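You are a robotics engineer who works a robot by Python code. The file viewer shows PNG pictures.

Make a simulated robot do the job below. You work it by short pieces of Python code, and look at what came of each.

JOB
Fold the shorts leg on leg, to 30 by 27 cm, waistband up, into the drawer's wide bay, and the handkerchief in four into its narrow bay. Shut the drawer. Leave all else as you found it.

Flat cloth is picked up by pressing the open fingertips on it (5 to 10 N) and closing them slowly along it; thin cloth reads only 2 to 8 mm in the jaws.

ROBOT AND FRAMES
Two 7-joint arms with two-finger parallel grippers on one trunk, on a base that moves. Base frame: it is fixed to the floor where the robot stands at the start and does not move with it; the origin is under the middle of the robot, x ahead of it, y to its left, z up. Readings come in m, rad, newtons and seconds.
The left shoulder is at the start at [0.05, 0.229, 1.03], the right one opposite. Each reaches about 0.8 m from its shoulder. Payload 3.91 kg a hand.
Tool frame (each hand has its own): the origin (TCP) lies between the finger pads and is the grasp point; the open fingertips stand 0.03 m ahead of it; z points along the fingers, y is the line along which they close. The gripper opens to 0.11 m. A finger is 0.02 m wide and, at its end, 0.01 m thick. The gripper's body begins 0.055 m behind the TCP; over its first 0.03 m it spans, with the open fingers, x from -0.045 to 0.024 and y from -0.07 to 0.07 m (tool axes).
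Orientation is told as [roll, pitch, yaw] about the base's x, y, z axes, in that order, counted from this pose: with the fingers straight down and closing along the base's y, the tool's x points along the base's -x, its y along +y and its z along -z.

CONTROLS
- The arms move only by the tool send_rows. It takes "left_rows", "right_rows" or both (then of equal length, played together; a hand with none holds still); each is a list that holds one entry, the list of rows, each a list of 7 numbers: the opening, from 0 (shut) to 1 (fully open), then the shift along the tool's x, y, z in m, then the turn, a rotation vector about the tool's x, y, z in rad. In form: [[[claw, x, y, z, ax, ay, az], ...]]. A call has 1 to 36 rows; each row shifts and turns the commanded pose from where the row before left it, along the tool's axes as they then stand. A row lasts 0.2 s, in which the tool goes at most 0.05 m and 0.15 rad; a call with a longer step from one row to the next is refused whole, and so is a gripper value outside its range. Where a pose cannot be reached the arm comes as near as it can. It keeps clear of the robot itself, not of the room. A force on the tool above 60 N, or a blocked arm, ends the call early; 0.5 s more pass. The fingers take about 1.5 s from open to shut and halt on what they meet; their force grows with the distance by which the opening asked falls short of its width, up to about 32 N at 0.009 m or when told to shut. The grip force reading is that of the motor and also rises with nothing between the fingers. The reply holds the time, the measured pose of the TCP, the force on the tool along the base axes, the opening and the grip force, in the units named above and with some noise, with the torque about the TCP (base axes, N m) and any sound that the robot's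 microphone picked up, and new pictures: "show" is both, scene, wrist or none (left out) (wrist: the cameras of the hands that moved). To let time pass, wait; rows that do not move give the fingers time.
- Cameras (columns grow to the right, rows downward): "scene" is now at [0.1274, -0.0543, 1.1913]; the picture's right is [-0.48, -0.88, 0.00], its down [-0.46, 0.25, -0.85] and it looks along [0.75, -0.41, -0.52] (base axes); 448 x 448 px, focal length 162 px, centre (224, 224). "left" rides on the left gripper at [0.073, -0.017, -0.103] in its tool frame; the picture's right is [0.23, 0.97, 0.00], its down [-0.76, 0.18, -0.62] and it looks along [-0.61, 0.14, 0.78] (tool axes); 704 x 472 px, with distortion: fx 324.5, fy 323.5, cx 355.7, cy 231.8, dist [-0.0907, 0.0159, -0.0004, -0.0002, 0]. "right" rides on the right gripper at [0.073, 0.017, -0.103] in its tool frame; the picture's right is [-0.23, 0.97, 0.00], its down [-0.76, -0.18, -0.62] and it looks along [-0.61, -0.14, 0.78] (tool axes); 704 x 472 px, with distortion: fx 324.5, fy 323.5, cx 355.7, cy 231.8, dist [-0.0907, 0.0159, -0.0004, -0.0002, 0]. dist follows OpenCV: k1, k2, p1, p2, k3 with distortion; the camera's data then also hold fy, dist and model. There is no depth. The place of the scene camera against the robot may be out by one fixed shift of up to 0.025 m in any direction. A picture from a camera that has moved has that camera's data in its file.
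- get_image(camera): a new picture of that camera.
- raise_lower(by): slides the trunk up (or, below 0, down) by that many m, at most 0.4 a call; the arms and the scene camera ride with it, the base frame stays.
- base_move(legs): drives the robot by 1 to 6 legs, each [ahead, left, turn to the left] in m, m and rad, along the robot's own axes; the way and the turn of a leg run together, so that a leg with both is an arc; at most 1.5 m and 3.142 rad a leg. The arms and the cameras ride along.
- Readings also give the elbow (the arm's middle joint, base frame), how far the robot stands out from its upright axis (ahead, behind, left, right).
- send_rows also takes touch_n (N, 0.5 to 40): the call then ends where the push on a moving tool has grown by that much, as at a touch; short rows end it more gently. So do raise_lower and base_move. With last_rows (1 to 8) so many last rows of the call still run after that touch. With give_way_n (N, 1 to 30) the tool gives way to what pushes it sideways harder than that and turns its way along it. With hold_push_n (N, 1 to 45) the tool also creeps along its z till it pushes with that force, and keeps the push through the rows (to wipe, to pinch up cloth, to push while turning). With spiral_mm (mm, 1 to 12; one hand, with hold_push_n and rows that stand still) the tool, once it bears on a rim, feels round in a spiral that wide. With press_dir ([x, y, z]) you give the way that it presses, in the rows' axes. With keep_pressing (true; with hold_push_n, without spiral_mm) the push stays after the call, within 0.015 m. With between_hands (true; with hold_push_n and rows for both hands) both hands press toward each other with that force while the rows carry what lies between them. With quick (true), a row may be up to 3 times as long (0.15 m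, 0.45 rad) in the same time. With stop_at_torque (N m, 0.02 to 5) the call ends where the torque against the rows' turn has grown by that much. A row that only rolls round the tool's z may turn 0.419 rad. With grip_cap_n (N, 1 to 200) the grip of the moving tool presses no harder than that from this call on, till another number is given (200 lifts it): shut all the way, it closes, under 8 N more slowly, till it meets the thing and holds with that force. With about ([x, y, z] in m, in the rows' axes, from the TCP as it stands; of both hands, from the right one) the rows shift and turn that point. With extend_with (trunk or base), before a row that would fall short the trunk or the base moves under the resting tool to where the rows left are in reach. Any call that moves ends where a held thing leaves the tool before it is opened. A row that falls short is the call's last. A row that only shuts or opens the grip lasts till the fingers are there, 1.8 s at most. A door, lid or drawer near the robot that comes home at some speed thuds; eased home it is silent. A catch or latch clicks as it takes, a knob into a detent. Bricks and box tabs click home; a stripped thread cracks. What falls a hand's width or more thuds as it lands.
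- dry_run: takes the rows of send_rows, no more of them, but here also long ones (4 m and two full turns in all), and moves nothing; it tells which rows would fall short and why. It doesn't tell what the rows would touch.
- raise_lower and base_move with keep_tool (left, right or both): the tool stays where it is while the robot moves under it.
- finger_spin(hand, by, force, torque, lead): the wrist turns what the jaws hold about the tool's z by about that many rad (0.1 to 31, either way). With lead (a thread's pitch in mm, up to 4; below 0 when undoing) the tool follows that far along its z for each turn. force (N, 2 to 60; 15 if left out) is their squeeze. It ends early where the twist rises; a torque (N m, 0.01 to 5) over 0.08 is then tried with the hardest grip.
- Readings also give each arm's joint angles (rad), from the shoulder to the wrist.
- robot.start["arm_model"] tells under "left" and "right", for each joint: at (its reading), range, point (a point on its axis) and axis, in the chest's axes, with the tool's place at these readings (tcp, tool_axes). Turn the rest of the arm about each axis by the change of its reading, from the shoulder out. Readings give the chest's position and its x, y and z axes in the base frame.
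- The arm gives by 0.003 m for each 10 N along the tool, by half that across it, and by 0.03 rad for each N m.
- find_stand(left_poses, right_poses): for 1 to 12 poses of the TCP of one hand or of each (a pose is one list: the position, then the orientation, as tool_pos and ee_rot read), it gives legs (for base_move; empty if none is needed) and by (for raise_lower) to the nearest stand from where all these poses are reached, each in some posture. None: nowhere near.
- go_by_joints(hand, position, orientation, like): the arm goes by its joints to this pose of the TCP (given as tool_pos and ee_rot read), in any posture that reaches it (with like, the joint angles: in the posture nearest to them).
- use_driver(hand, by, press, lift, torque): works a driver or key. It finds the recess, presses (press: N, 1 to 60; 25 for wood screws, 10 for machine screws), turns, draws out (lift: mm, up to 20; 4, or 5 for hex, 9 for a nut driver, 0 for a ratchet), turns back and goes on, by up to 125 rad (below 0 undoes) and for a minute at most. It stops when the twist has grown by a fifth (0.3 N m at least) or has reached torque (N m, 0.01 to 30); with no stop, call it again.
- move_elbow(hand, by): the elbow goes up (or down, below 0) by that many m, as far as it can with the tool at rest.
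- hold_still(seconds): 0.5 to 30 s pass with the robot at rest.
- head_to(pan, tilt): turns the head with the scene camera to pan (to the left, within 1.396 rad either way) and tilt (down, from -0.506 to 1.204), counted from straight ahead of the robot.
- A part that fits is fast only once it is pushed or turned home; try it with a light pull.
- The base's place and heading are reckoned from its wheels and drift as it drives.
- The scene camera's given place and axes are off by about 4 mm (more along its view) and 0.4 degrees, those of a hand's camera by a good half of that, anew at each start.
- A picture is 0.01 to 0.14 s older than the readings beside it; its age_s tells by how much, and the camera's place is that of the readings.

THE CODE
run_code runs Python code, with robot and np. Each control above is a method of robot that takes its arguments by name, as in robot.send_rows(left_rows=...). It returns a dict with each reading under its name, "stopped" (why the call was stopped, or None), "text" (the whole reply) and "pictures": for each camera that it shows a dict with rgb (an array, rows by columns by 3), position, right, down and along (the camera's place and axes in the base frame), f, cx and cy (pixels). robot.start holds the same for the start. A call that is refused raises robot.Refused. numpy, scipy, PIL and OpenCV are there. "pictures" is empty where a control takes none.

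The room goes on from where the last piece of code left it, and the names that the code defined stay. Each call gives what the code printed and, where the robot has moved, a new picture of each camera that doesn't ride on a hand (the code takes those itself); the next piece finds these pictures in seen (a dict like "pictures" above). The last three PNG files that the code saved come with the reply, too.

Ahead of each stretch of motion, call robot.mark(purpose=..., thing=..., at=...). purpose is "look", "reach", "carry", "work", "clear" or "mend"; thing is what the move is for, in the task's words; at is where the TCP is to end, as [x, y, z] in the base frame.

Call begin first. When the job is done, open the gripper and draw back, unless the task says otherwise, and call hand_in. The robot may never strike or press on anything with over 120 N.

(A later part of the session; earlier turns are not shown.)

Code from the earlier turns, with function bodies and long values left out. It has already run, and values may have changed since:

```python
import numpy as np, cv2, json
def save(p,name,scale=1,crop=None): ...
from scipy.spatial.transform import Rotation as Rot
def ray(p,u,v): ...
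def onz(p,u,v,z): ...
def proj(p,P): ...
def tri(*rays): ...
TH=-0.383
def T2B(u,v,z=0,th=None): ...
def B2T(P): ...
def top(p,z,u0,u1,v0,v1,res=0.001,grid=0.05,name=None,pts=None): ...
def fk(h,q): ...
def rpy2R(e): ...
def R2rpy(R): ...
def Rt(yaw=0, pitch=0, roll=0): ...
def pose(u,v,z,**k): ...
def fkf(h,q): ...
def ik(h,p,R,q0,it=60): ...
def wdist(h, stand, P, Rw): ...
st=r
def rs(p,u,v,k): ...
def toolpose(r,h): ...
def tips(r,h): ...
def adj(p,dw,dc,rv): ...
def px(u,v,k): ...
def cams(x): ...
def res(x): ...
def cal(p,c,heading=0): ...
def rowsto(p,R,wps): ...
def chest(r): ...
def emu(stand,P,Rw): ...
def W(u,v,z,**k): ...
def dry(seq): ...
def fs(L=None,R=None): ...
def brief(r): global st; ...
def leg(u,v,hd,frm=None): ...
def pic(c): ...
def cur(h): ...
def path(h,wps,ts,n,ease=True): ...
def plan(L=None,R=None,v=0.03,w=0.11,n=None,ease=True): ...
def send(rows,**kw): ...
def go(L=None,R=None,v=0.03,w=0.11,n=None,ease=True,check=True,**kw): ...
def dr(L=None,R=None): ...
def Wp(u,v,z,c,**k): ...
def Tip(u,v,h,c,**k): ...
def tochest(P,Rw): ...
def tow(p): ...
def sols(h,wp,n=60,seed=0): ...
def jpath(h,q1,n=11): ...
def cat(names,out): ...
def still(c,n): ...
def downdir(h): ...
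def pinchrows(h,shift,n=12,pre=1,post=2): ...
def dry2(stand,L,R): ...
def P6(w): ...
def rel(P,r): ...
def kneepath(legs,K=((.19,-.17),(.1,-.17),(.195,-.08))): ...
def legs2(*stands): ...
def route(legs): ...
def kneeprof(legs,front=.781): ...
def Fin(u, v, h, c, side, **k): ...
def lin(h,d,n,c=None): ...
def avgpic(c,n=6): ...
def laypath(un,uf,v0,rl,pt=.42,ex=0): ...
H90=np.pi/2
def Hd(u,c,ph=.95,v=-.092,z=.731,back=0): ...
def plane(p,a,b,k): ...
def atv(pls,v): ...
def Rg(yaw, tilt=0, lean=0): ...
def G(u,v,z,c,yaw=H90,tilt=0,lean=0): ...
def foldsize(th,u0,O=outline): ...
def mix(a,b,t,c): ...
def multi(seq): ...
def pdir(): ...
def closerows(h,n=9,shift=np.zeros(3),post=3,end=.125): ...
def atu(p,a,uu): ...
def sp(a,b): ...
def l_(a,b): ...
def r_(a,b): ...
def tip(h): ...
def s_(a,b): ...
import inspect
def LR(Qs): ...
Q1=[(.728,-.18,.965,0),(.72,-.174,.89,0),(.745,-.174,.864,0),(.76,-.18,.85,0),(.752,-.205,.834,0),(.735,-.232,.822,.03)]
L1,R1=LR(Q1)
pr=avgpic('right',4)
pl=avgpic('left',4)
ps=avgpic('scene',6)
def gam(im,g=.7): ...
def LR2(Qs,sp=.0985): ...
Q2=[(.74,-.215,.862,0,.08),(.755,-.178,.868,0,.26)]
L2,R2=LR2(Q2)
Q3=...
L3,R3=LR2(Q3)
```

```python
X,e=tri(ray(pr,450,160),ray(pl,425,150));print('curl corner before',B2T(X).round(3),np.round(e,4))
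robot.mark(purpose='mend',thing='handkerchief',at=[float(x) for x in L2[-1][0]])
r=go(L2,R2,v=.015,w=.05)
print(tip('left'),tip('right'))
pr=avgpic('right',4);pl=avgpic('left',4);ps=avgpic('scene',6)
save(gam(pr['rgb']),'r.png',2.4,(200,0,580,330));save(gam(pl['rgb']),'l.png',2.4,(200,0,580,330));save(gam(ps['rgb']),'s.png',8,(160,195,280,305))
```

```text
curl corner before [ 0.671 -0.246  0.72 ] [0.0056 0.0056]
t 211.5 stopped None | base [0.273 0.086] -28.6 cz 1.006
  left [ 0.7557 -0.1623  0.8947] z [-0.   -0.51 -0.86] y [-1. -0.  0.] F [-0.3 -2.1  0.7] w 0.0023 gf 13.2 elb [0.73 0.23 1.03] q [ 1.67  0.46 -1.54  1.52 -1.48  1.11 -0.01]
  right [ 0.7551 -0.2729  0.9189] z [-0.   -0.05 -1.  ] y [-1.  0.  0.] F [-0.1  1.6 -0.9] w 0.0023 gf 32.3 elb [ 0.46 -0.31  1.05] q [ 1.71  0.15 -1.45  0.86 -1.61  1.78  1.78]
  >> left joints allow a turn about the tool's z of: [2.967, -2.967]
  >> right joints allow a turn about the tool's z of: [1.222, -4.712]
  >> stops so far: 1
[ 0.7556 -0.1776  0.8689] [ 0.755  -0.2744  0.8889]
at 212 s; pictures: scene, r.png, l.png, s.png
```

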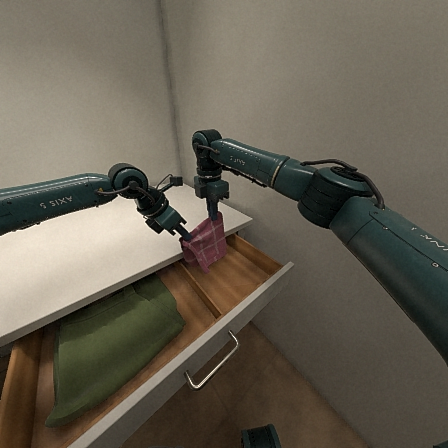

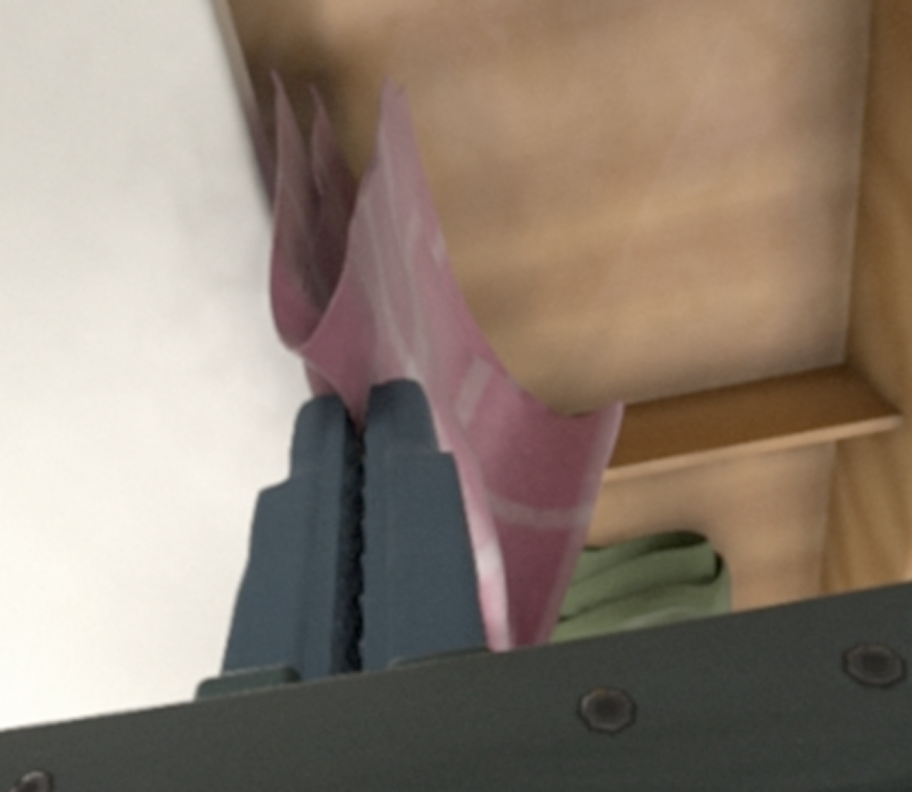

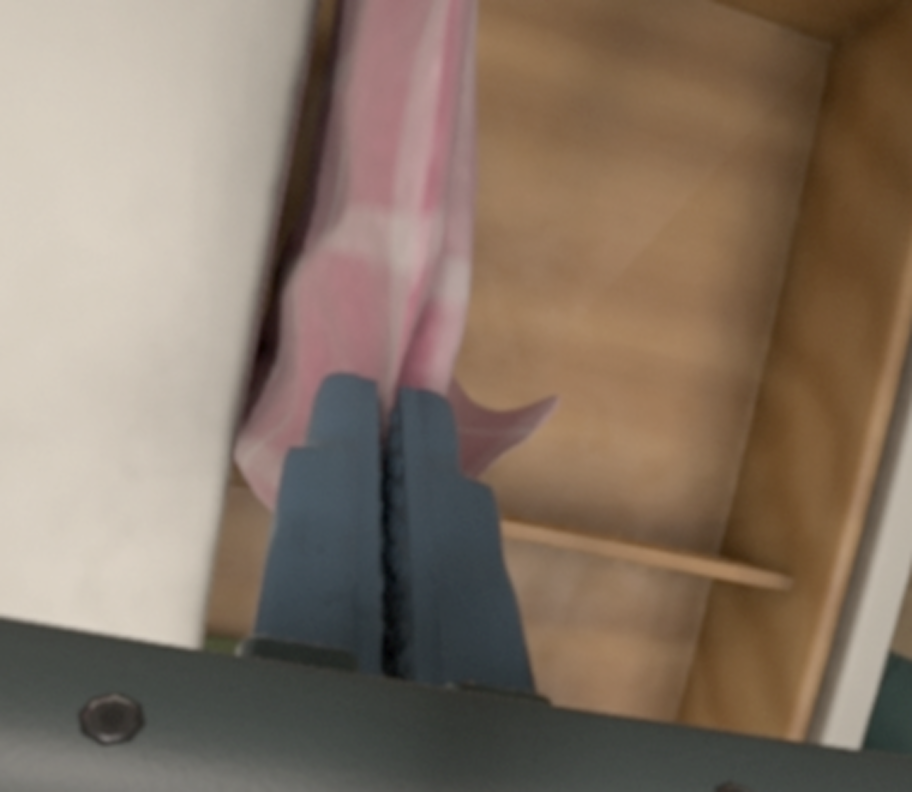

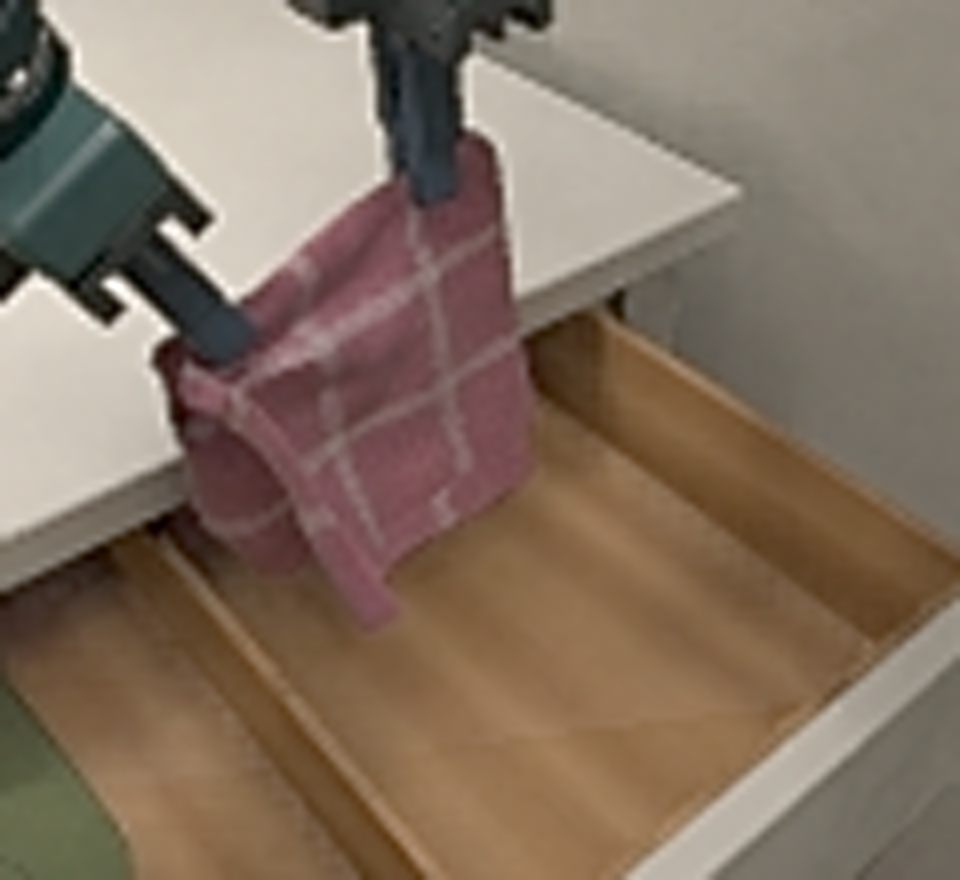

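```python
cr=(200+622/2.4,403/2.4);cl_=(200+556/2.4,398/2.4);cs=(160+385/8,195+622/8)
X,e=tri(ray(pr,*cr),ray(pl,*cl_),ray(ps,*cs));print('curl corner',B2T(X).round(3),np.round(e,4))
X,e=tri(ray(pr,*cr),ray(ps,*cs));print('curl corner r+s',B2T(X).round(3),np.round(e,4))
X,e=tri(ray(pl,*cl_),ray(ps,*cs));print('curl corner l+s',B2T(X).round(3),np.round(e,4))
X,e=tri(ray(pr,200+395/2.4,82/2.4),ray(ps,160+535/8,195+470/8));print('near right corner',B2T(X).round(3),np.round(e,4))
for z in(.70,.72,.74):
    print(z,[B2T(onz(pr,200+a/2.4,b/2.4,z)).round(3)[:2].tolist() for a,b in[(405,90),(445,260),(490,355),(560,413),(622,403)]])
for z in(.70,.72,.74):
    print(z,[B2T(onz(ps,160+a/8,195+b/8,z)).round(3)[:2].tolist() for a,b in[(535,470),(460,520),(390,572),(400,612),(370,630),(280,575)]])
print('divider',[B2T(onz(pl,200+a/2.4,b/2.4,.738)).round(3) for a,b in[(510,527),(785,582)]],[B2T(onz(pr,200+a/2.4,b/2.4,.738)).round(3) for a,b in[(610,470),(895,424)]])
print('right wall foot',[B2T(onz(pl,200+a/2.4,b/2.4,.688)).round(3) for a,b in[(720,2),(830,45)]])
print('front wall foot',[B2T(onz(pl,200+a/2.4,b/2.4,.688)).round(3) for a,b in[(830,45),(725,540)]],[B2T(onz(pr,200+a/2.4,b/2.4,.688)).round(3) for a,b in[(868,10),(845,360)]])
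```

```text
curl corner [ 0.679 -0.199  0.76 ] [0.0065 0.0097 0.0088]
curl corner r+s [ 0.676 -0.193  0.76 ] [0.0052 0.0052]
curl corner l+s [ 0.683 -0.201  0.755] [0.008 0.008]
near right corner [ 0.734 -0.318  0.727] [0.0025 0.0025]
0.7 [[0.73, -0.315], [0.727, -0.249], [0.716, -0.203], [0.688, -0.167], [0.659, -0.166]]
0.72 [[0.73, -0.316], [0.728, -0.254], [0.717, -0.211], [0.691, -0.178], [0.663, -0.176]]
0.74 [[0.73, -0.318], [0.728, -0.26], [0.718, -0.219], [0.693, -0.188], [0.668, -0.187]]
0.7 [[0.759, -0.337], [0.755, -0.285], [0.749, -0.238], [0.726, -0.227], [0.726, -0.211], [0.781, -0.197]]
0.72 [[0.742, -0.322], [0.739, -0.272], [0.733, -0.228], [0.711, -0.217], [0.711, -0.202], [0.763, -0.189]]
0.74 [[0.726, -0.307], [0.722, -0.26], [0.717, -0.217], [0.696, -0.208], [0.696, -0.193], [0.746, -0.18]]
divider [array([ 0.682, -0.16 ,  0.738]), array([ 0.562, -0.16 ,  0.738])] [array([ 0.674, -0.155,  0.738]), array([ 0.551, -0.15 ,  0.738])]
right wall foot [array([ 0.62 , -0.403,  0.688]), array([ 0.563, -0.401,  0.688])]
front wall foot [array([ 0.563, -0.401,  0.688]), array([ 0.562, -0.171,  0.688])] [array([ 0.551, -0.305,  0.688]), array([ 0.549, -0.159,  0.688])]
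at 212 s; pictures: none, as the robot has not moved
```

```python
def LR3(Qs,sp=.0985):
    # rigid pair: slant ph about u, then lean about v
    L=[];R=[]
    Rz=Rot.from_euler('z',TH).as_matrix()
    for u,v,z,ln,ph in Qs:
        Rl=Rot.from_rotvec([0,-ln,0]).as_matrix()
        dv,dz=-sp,-.005
        d=Rl@np.array([0,dv*np.cos(ph)+dz*np.sin(ph),-dv*np.sin(ph)+dz*np.cos(ph)])
        for out,t,p in((L,.28+ph,np.array([u,v,z])),(R,-.21+ph,np.array([u,v,z])+d)):
            Rm=Rz@Rl@Rz.T@Rg(H90,t,0)
            out.append((T2B(*p)-.03*Rm[:,2],Rm,0.))
    return L,R
for ln in(.4,.6,.8,1.0):
    for ph in (0,.15):
        L_,R_=LR3([(.745,-.19,.862,ln,ph)])
        print(ln,ph,(Rot.from_euler('z',-TH).as_matrix()@L_[0][1])[:,2].round(2),dr(L_,R_)[:300])
```

```text
0.4 0 [ 0.37 -0.28 -0.89] every row is in reach
0.4 0.15 [ 0.35 -0.42 -0.84] every row is in reach
0.6 0 [ 0.54 -0.28 -0.79] every row is in reach
0.6 0.15 [ 0.51 -0.42 -0.75] every row is in reach
0.8 0 [ 0.69 -0.28 -0.67] every row is in reach
0.8 0.15 [ 0.65 -0.42 -0.63] every row is in reach
1.0 0 [ 0.81 -0.28 -0.52] every row is in reach
1.0 0.15 [ 0.76 -0.42 -0.49] every row is in reach
at 212 s; pictures: scene
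```

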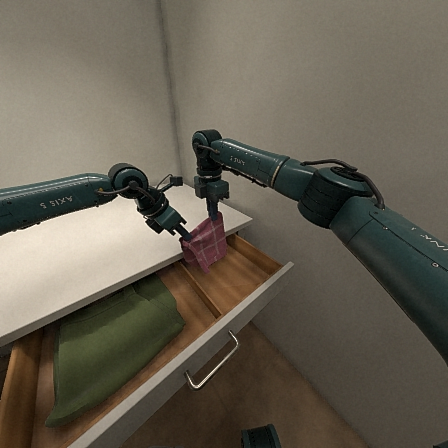

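```python
L_,R_=LR3([(.73,-.18,.857,.8,.2)])
robot.mark(purpose='carry',thing='handkerchief',at=[float(x) for x in T2B(.6,-.29,.75)])
r=go(L_,R_,v=.015,w=.07)
print(tip('left'),tip('right'))
pr=avgpic('right',4);pl=avgpic('left',4);ps=avgpic('scene',6)
save(gam(pr['rgb']),'r.png',2,(200,0,704,400));save(gam(pl['rgb']),'l.png',2,(200,0,704,400));save(gam(ps['rgb']),'s.png',8,(160,195,280,305))
```

```text
t 215.1 stopped None | base [0.273 0.086] -28.6 cz 1.0053
  left [ 0.7105 -0.1663  0.8757] z [ 0.64 -0.46 -0.61] y [-0.69  0.   -0.72] F [-0.9 -2.9 -0.1] w 0.0027 gf 13.3 elb [0.72 0.18 1.08] q [ 1.83  0.27 -1.87  1.93 -2.35  1.31  0.6 ]
  right [ 0.6983 -0.2778  0.8886] z [ 0.71  0.01 -0.7 ] y [-0.7   0.   -0.71] F [ 0.3  1.1 -0.4] w 0.0023 gf 31.8 elb [ 0.31 -0.43  0.98] q [ 1.43  0.81 -1.35  1.92 -2.09  1.07  2.26]
  >> left joints allow a turn about the tool's z of: [4.189, -2.967]
  >> right joints allow a turn about the tool's z of: [1.571, -5.76]
  >> stops so far: 1
[ 0.7297 -0.1802  0.8573] [ 0.7197 -0.2775  0.8676]
at 215 s; pictures: scene, r.png, l.png, s.png
```

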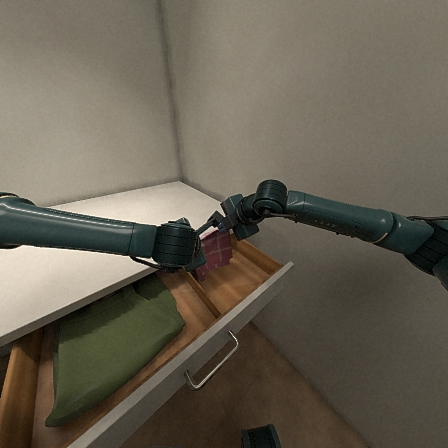

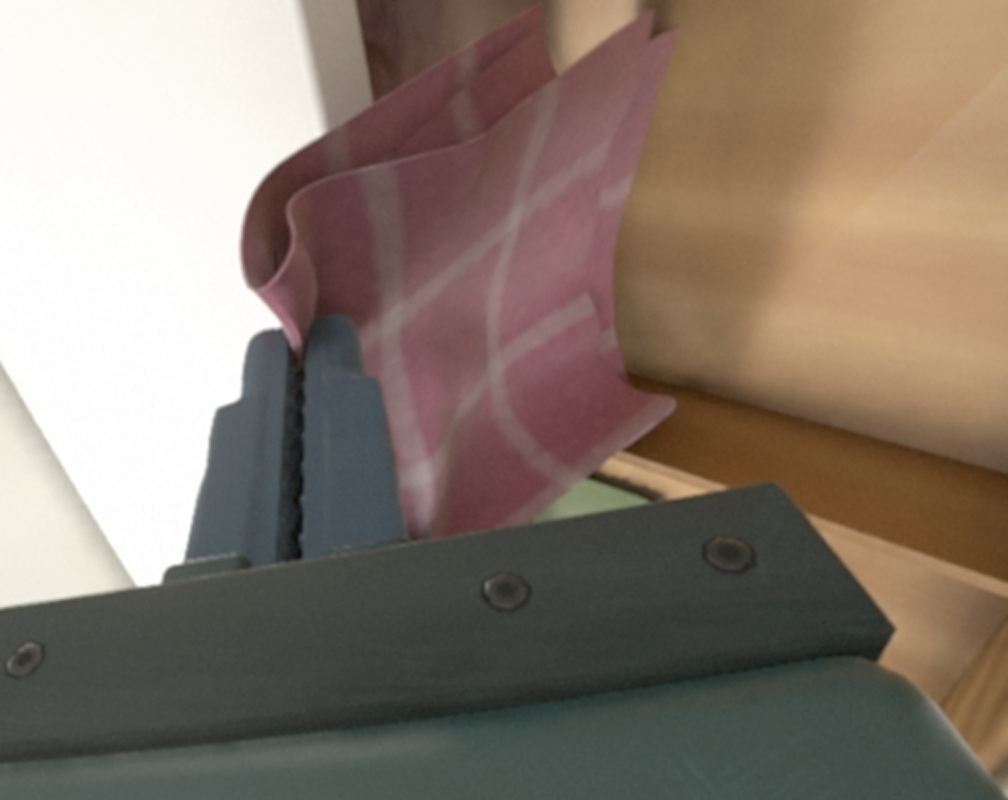

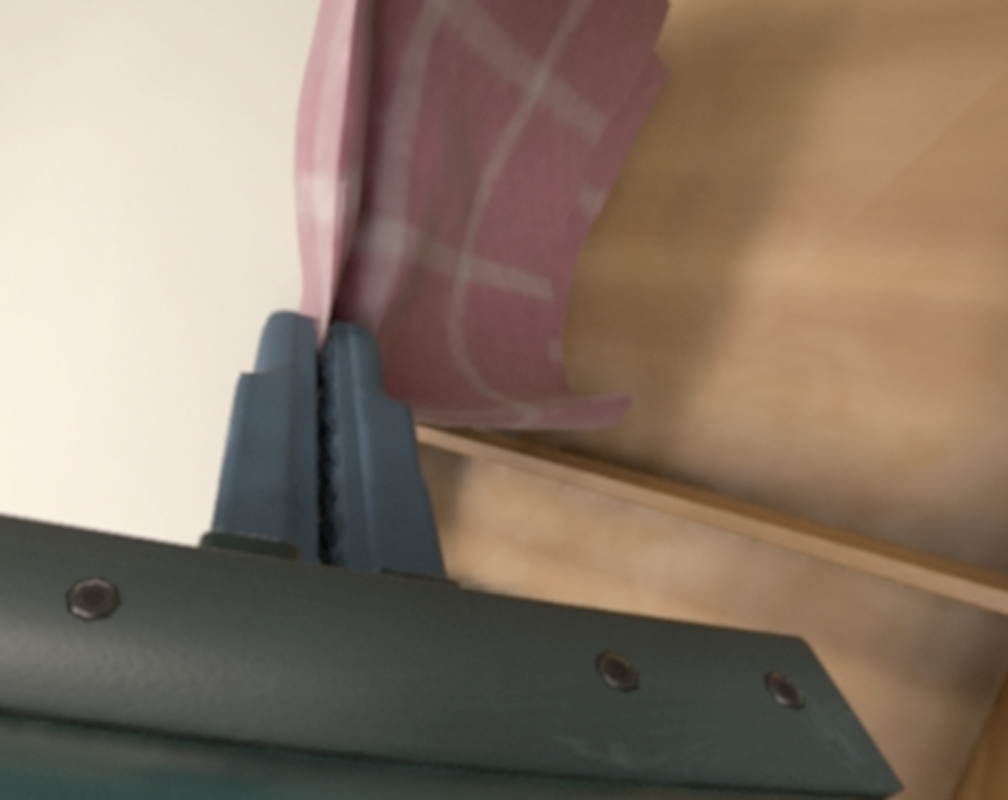

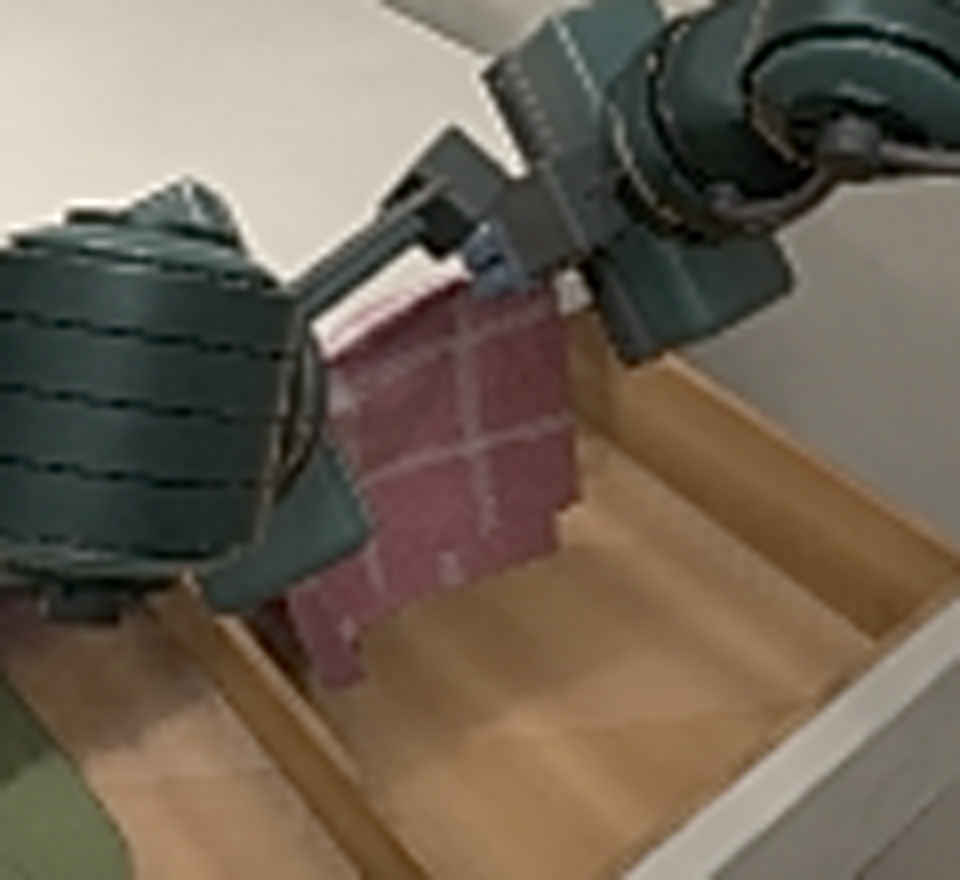

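```python
def R2(a,b): return ray(pr,200+a/2,b/2)
def L2_(a,b): return ray(pl,200+a/2,b/2)
def S2(a,b): return ray(ps,160+a/8,195+b/8)
for nm,rr in dict(curl=(R2(675,403),L2_(631,398),S2(362,680)),stripe=(R2(590,297),L2_(550,295),S2(380,585)),hemmid=(R2(630,187),L2_(603,205),S2(455,582)),nearright=(R2(677,30),S2(558,547)),nearright2=(R2(653,10),S2(580,497))).items():
    X,e=tri(*rr);print(nm,B2T(X).round(3),np.round(e,4))
print([B2T(onz(pr,200+543/2,5/2,z)).round(3) for z in(.70,.72,.74)])
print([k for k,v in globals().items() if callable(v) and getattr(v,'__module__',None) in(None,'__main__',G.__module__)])
print(robot.start['arm_model']['right'])
```

```text
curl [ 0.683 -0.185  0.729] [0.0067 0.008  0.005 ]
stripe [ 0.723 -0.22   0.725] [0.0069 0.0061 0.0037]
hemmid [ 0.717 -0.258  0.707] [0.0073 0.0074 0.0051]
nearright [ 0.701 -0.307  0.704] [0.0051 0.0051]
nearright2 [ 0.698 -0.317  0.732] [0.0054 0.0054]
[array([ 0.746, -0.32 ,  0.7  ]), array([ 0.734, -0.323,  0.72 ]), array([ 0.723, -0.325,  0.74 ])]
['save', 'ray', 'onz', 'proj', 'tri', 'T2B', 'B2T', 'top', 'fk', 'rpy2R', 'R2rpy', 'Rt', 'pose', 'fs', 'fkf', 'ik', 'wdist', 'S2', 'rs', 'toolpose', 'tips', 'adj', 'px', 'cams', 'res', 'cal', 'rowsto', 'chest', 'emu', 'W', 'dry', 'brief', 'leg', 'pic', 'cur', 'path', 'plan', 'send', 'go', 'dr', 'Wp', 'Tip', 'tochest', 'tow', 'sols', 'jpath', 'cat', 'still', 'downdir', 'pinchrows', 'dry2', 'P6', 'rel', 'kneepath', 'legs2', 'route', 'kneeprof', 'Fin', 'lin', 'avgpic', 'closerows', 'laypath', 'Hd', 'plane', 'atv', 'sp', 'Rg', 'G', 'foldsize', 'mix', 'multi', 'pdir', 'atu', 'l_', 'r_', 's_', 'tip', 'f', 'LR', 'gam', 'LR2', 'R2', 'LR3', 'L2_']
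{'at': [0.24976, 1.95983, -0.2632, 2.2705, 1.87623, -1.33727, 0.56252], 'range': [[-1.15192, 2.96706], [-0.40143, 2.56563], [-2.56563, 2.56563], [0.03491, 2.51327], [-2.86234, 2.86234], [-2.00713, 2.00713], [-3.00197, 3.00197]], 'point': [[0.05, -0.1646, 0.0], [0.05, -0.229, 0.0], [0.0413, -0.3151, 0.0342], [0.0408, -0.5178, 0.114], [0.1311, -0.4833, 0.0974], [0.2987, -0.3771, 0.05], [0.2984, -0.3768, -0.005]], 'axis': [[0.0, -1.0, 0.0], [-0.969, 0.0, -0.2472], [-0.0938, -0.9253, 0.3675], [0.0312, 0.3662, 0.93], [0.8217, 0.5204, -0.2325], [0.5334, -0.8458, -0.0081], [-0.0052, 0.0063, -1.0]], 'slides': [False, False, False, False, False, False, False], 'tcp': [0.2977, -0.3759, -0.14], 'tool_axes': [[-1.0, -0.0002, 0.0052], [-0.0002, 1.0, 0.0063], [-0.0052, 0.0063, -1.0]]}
at 215 s; pictures: none, as the robot has not moved
```

```python
def LR4(Qs,sp=.098):
    # lean about v first, then slant ph about the level u axis
    L=[];R=[]
    Rz=Rot.from_euler('z',TH).as_matrix()
    for u,v,z,ln,ph0,ph,c in Qs:
        Rl=Rot.from_rotvec([-ph,0,0]).as_matrix()@Rot.from_rotvec([0,-ln,0]).as_matrix()
        dv,dz=-sp,-.005
        d=Rl@np.array([0,dv*np.cos(ph0)+dz*np.sin(ph0),-dv*np.sin(ph0)+dz*np.cos(ph0)])
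        for out,t,p in((L,.28+ph0,np.array([u,v,z])),(R,-.21+ph0,np.array([u,v,z])+d)):
            Rm=Rz@Rl@Rz.T@Rg(H90,t,0)
            out.append((T2B(*p)-.03*Rm[:,2],Rm,c))
    return L,R
QA=[(.75,-.178,.853,.85,.05,.17,0.)]
QB=[(.735,-.185,.832,.75,.04,.18,0.),(.70,-.205,.803,.55,.02,.15,0.),(.655,-.228,.768,.3,0,.08,0.),(.607,-.24,.736,0,0,0,0.),(.582,-.24,.724,-.12,0,0,0.)]
LA,RA=LR4(QA);LB,RB=LR4(QB)
print(dr(LA+LB,RA+RB))
ch=np.array(st['chest position']);ax=np.array(st['chest axes'])
sh=ch+ax[0]*.05-ax[1]*.229
print('now',np.linalg.norm(cur('right')[0]-.19*cur('right')[1][:,2]-sh).round(3))
for w,wl in zip(RA+RB,LA+LB):
    wr=w[0]-.19*w[1][:,2]
    print(B2T(wl[0]+.03*wl[1][:,2]).round(3),B2T(w[0]+.03*w[1][:,2]).round(3),'wrist',B2T(wr).round(3),np.linalg.norm(wr-sh).round(3))
print(B2T(sh))
```

```text
every row is in reach
now 0.382
[ 0.75  -0.178  0.853] [ 0.75  -0.275  0.87 ] wrist [ 0.587 -0.285  1.017] 0.407
[ 0.735 -0.185  0.832] [ 0.736 -0.282  0.849] wrist [ 0.588 -0.29   1.012] 0.41
[ 0.7   -0.205  0.803] [ 0.702 -0.302  0.815] wrist [ 0.589 -0.316  1.003] 0.421
[ 0.655 -0.228  0.768] [ 0.656 -0.326  0.771] wrist [ 0.593 -0.355  0.98 ] 0.443
[ 0.607 -0.24   0.736] [ 0.607 -0.338  0.731] wrist [ 0.607 -0.384  0.946] 0.473
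[ 0.582 -0.24   0.724] [ 0.581 -0.338  0.719] wrist [ 0.607 -0.384  0.933] 0.475
[ 0.2076 -0.1382  1.0053]
at 216 s; pictures: scene
```

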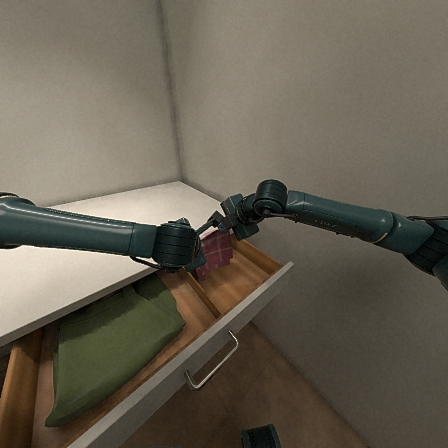

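```python
r=go(LA,RA,v=.012,w=.05,n=4)
pr=pic('right');pl=pic('left')
for nm,a,b in(('A',pr,pl),): save(gam(a['rgb']),'r0.png',1.2,(200,0,704,400));save(gam(b['rgb']),'l0.png',1.2,(200,0,704,400))
r=go(LB[:2],RB[:2],v=.015,w=.06)
print(tip('left'),tip('right'))
pr=avgpic('right',4);pl=avgpic('left',4);ps=avgpic('scene',6)
save(gam(pr['rgb']),'r.png',2,(200,0,704,400));save(gam(pl['rgb']),'l.png',2,(200,0,704,400));save(gam(ps['rgb']),'s.png',8,(160,195,280,305))
```

```text
t 217.3 stopped None | base [0.273 0.086] -28.6 cz 1.0059
  left [ 0.7289 -0.1653  0.8692] z [ 0.71 -0.43 -0.56] y [-0.66 -0.12 -0.74] F [-0.8 -5.   0.1] w 0.0027 gf 13.2 elb [0.72 0.18 1.07] q [ 1.8   0.25 -1.9   1.89 -2.44  1.37  0.71]
  right [ 0.7273 -0.2765  0.8892] z [ 0.74  0.05 -0.67] y [-0.66 -0.13 -0.74] F [-0.   3.  -0.8] w 0.0023 gf 32.0 elb [ 0.32 -0.43  0.98] q [ 1.44  0.76 -1.38  1.82 -2.07  0.96  2.08]
  >> left joints allow a turn about the tool's z of: [4.363, -2.793]
  >> right joints allow a turn about the tool's z of: [1.745, -5.76]
  >> stops so far: 1
t 219.3 stopped None | base [0.273 0.086] -28.6 cz 1.0059
  left [ 0.6848 -0.1929  0.8255] z [ 0.5  -0.41 -0.76] y [-0.85 -0.08 -0.52] F [-0.1 -3.4  0.5] w 0.0023 gf 13.5 elb [0.71 0.15 1.04] q [ 1.69  0.18 -1.81  1.78 -2.23  1.28  0.66]
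  right [ 0.6867 -0.304   0.8406] z [ 0.52  0.06 -0.86] y [-0.85 -0.08 -0.52] F [-0.2  2.1 -0.8] w 0.0023 gf 32.2 elb [ 0.31 -0.43  0.98] q [ 1.44  0.79 -1.4   1.76 -1.84  1.15  1.97]
  >> left joints allow a turn about the tool's z of: [4.014, -2.967]
  >> right joints allow a turn about the tool's z of: [1.047, -4.887]
  >> stops so far: 1
[ 0.6999 -0.2052  0.8027] [ 0.7021 -0.3023  0.8149]
at 219 s; pictures: scene, r.png, l.png, s.png
```

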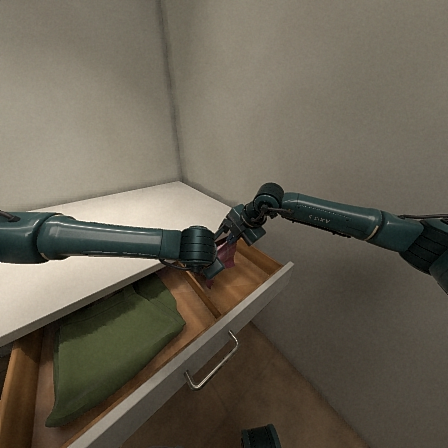

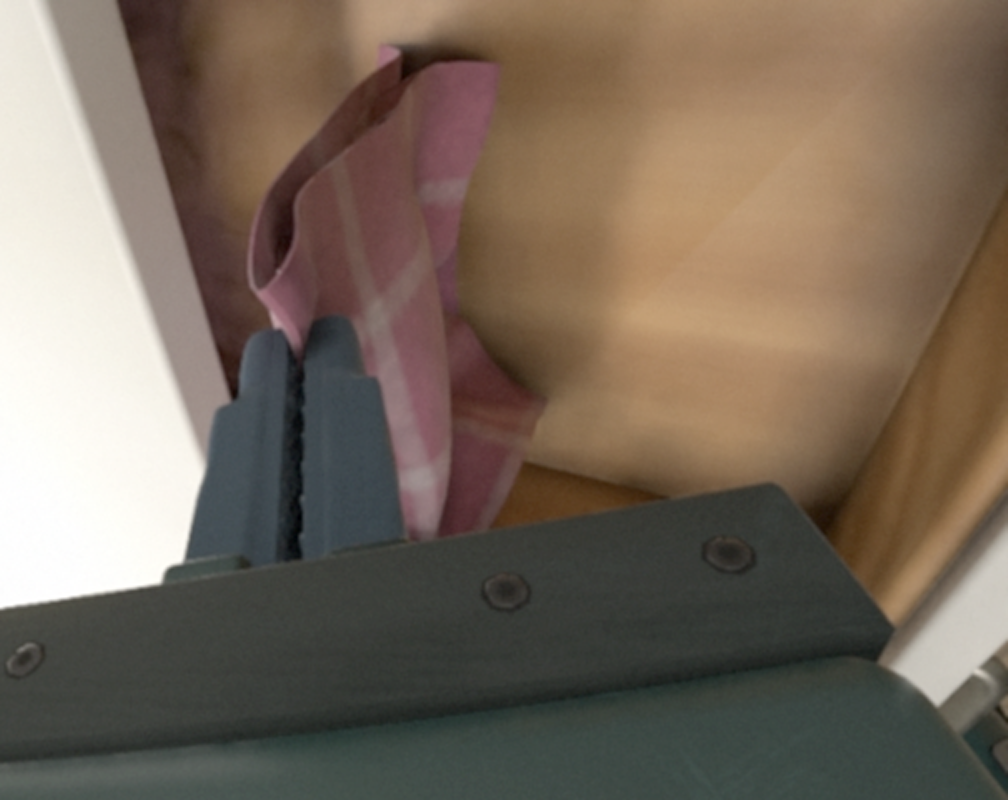

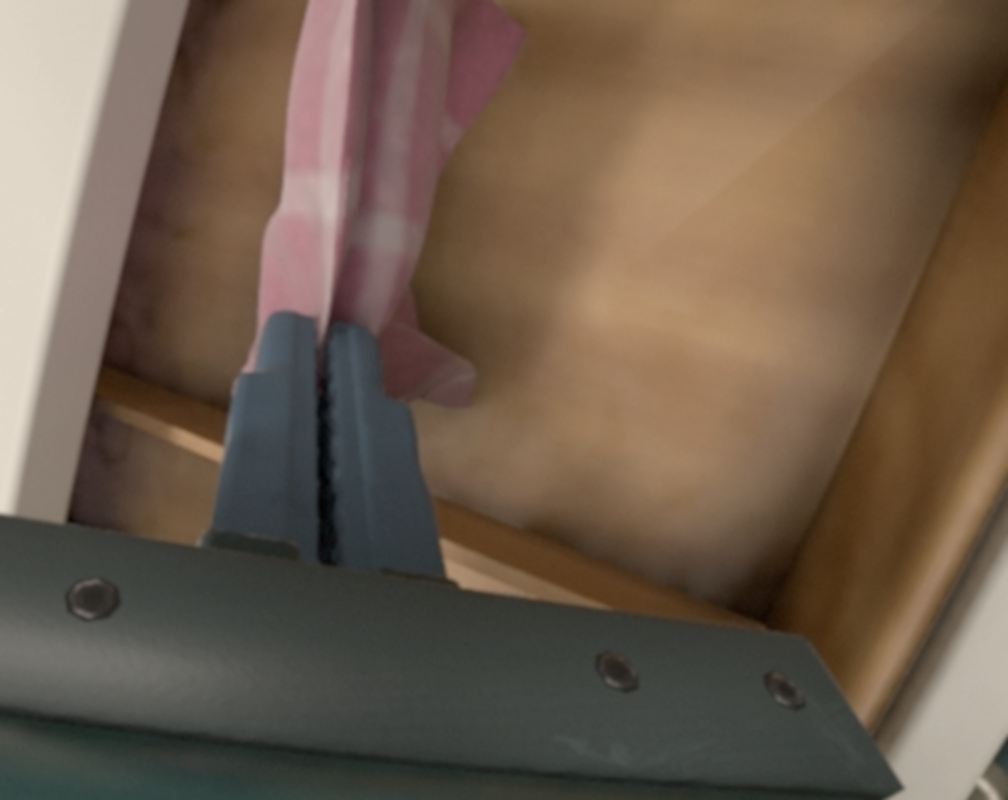

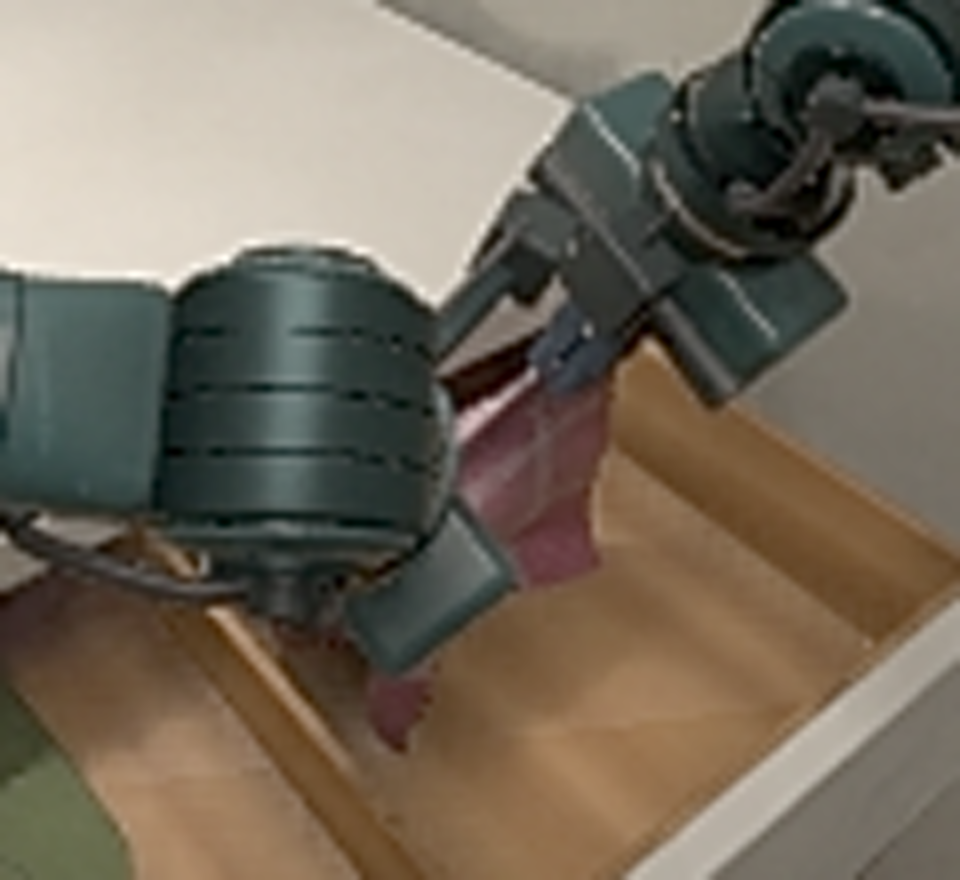

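```python
for nm,rr in dict(curl=(R2(547,400),L2_(476,375),S2(402,750)),nearright=(R2(499,65),L2_(527,35),S2(600,567)),stripe=(R2(468,180),L2_(458,135))).items():
    X,e=tri(*rr);print(nm,B2T(X).round(3),np.round(e,4))
print([B2T(onz(pr,200+a/2,b/2,.69)).round(3) for a,b in[(499,65),(440,62),(400,50),(382,45),(468,180),(455,300),(547,400)]])
print([B2T(onz(pl,200+a/2,b/2,.69)).round(3) for a,b in[(527,35),(458,135),(412,290),(476,375)]])
cat(['r0.png','l0.png'],'c.png')
```

```text
curl [ 0.677 -0.202  0.682] [0.0092 0.0138 0.0089]
nearright [ 0.7   -0.335  0.682] [0.006  0.0081 0.0051]
stripe [ 0.71  -0.297  0.692] [0.0071 0.0071]
[array([ 0.692, -0.335,  0.69 ]), array([ 0.712, -0.337,  0.69 ]), array([ 0.727, -0.341,  0.69 ]), array([ 0.734, -0.343,  0.69 ]), array([ 0.703, -0.297,  0.69 ]), array([ 0.709, -0.246,  0.69 ]), array([ 0.667, -0.203,  0.69 ])]
[array([ 0.704, -0.338,  0.69 ]), array([ 0.718, -0.299,  0.69 ]), array([ 0.717, -0.238,  0.69 ]), array([ 0.682, -0.214,  0.69 ])]
at 219 s; pictures: c.png
```

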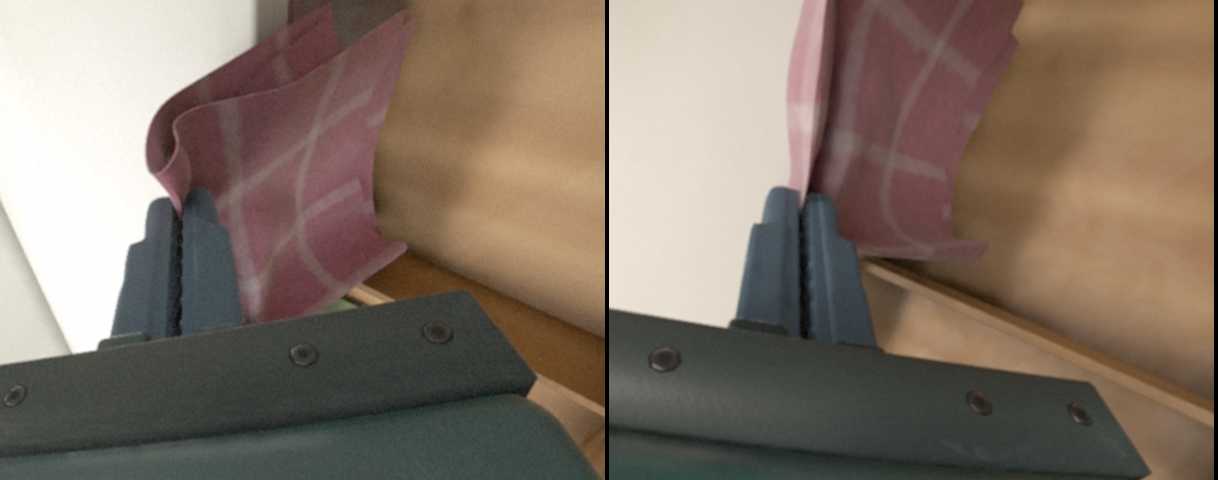

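```python
def cloud(c):
    P=[]
    for s in(-1,1):
        for z,t in((.03,.01),(.01,.013),(0,.018),(-.03,.02),(-.055,.022)):
            for x in(-.01,.01):
                for y in(0,t): P.append((x,s*(c*.055+y),z))
    for x in np.linspace(-.045,.024,4):
        for y in np.linspace(-.07,.07,15):
            for z in(-.055,-.07,-.085,-.11): P.append((x,y,z))
    for x in(.055,.09):
        for y in(-.04,.04):
            for z in(-.085,-.125): P.append((x,y,z))
    return np.array(P)
def boxes(o=0):
    return dict(table=((.777,1.4),(-.5,.8),(.776,.803)),panel=((.526+o,.56+o),(-.42,.26),(.675,.773)),div=((.55+o,1),(-.16,-.14),(.68,.74)),rwall=((.55+o,1),(-.41,-.385),(.68,.767)),floor=((.55+o,1),(-.4,.22),(.67,.69)))
def clear(w,o=0):
    P=B2Tn(w[0]+cloud(w[2])@w[1].T);out={}
    for k,b in boxes(o).items():
        b=np.array(b);d=np.maximum(b[:,0]-P,P-b[:,1])
        out[k]=round(float(np.where((d<0).all(1),d.max(1),np.linalg.norm(np.maximum(d,0),axis=1)).min()),3)
    return out
B2Tn=lambda P:Rot.from_euler('z',-TH).apply(P)
Qa=[(.685,-.195,.848,.6,.02,.12,0.),(.612,-.182,.856,.65,.02,.12,0.)]
Qb=[(.614,-.184,.835,.7,.02,.12,0.),(.645,-.2,.80,.65,.02,.1,0.),(.70,-.225,.762,.55,0,.05,0.),(.752,-.238,.735,.5,0,0,0.),(.765,-.238,.73,.5,0,0,0.)]
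La,Ra=LR4(Qa);Lb,Rb=LR4(Qb)
print(dr(La+Lb,Ra+Rb))
for q,a,b in zip(Qa+Qb,La+Lb,Ra+Rb): print(q[:4],clear(a),clear(b))
```

```text
every row is in reach
(0.685, -0.195, 0.848, 0.6) {'table': 0.095, 'panel': 0.088, 'div': 0.102, 'rwall': 0.197, 'floor': 0.149} {'table': 0.1, 'panel': 0.117, 'div': 0.167, 'rwall': 0.117, 'floor': 0.161}
(0.612, -0.182, 0.856, 0.65) {'table': 0.165, 'panel': 0.087, 'div': 0.107, 'rwall': 0.212, 'floor': 0.157} {'table': 0.168, 'panel': 0.098, 'div': 0.163, 'rwall': 0.132, 'floor': 0.169}
(0.614, -0.184, 0.835, 0.7) {'table': 0.157, 'panel': 0.061, 'div': 0.087, 'rwall': 0.202, 'floor': 0.135} {'table': 0.159, 'panel': 0.081, 'div': 0.149, 'rwall': 0.117, 'floor': 0.148}
(0.645, -0.2, 0.8, 0.65) {'table': 0.122, 'panel': 0.032, 'div': 0.06, 'rwall': 0.178, 'floor': 0.101} {'table': 0.121, 'panel': 0.059, 'div': 0.143, 'rwall': 0.082, 'floor': 0.111}
(0.7, -0.225, 0.762, 0.55) {'table': 0.068, 'panel': 0.042, 'div': 0.041, 'rwall': 0.144, 'floor': 0.064} {'table': 0.065, 'panel': 0.046, 'div': 0.149, 'rwall': 0.036, 'floor': 0.066}
(0.752, -0.238, 0.735, 0.5) {'table': 0.022, 'panel': 0.08, 'div': 0.025, 'rwall': 0.114, 'floor': 0.038} {'table': 0.024, 'panel': 0.08, 'div': 0.155, 'rwall': 0.008, 'floor': 0.034}
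(0.765, -0.238, 0.73, 0.5) {'table': 0.012, 'panel': 0.089, 'div': 0.021, 'rwall': 0.112, 'floor': 0.033} {'table': 0.015, 'panel': 0.089, 'div': 0.153, 'rwall': 0.008, 'floor': 0.029}
at 219 s; pictures: scene
```

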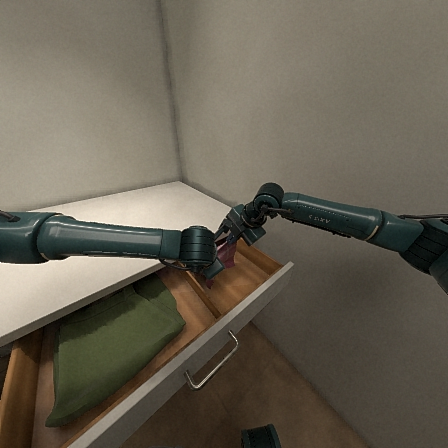

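```python
robot.mark(purpose='mend',thing='handkerchief',at=[float(x) for x in La[-1][0]])
r=go(La,Ra,v=.018,w=.06)
print(tip('left'),tip('right'))
pr=avgpic('right',4);pl=avgpic('left',4);ps=avgpic('scene',6)
save(gam(pr['rgb']),'r.png',2,(200,0,704,400));save(gam(pl['rgb']),'l.png',2,(200,0,704,400));save(gam(ps['rgb']),'s.png',6,(160,195,320,345))
```

```text
t 221.3 stopped None | base [0.273 0.086] -28.6 cz 1.0035
  left [ 0.5947 -0.17    0.8781] z [ 0.58 -0.39 -0.72] y [-0.8  -0.07 -0.6 ] F [ 0.  -4.1  0.1] w 0.0023 gf 13.6 elb [0.69 0.12 1.08] q [ 1.83  0.04 -1.73  1.99 -2.13  1.56  0.86]
  right [ 0.5959 -0.2823  0.8897] z [ 0.59  0.09 -0.8 ] y [-0.8  -0.07 -0.6 ] F [-0.2  2.5 -0.8] w 0.0023 gf 32.4 elb [ 0.23 -0.45  0.99] q [ 1.49  1.08 -1.34  2.16 -1.79  1.14  2.1 ]
  >> left joints allow a turn about the tool's z of: [4.014, -2.618]
  >> right joints allow a turn about the tool's z of: [0.873, -5.061]
  >> stops so far: 1
[ 0.612  -0.1816  0.8565] [ 0.6136 -0.2795  0.8657]
at 222 s; pictures: scene, r.png, l.png, s.png
```

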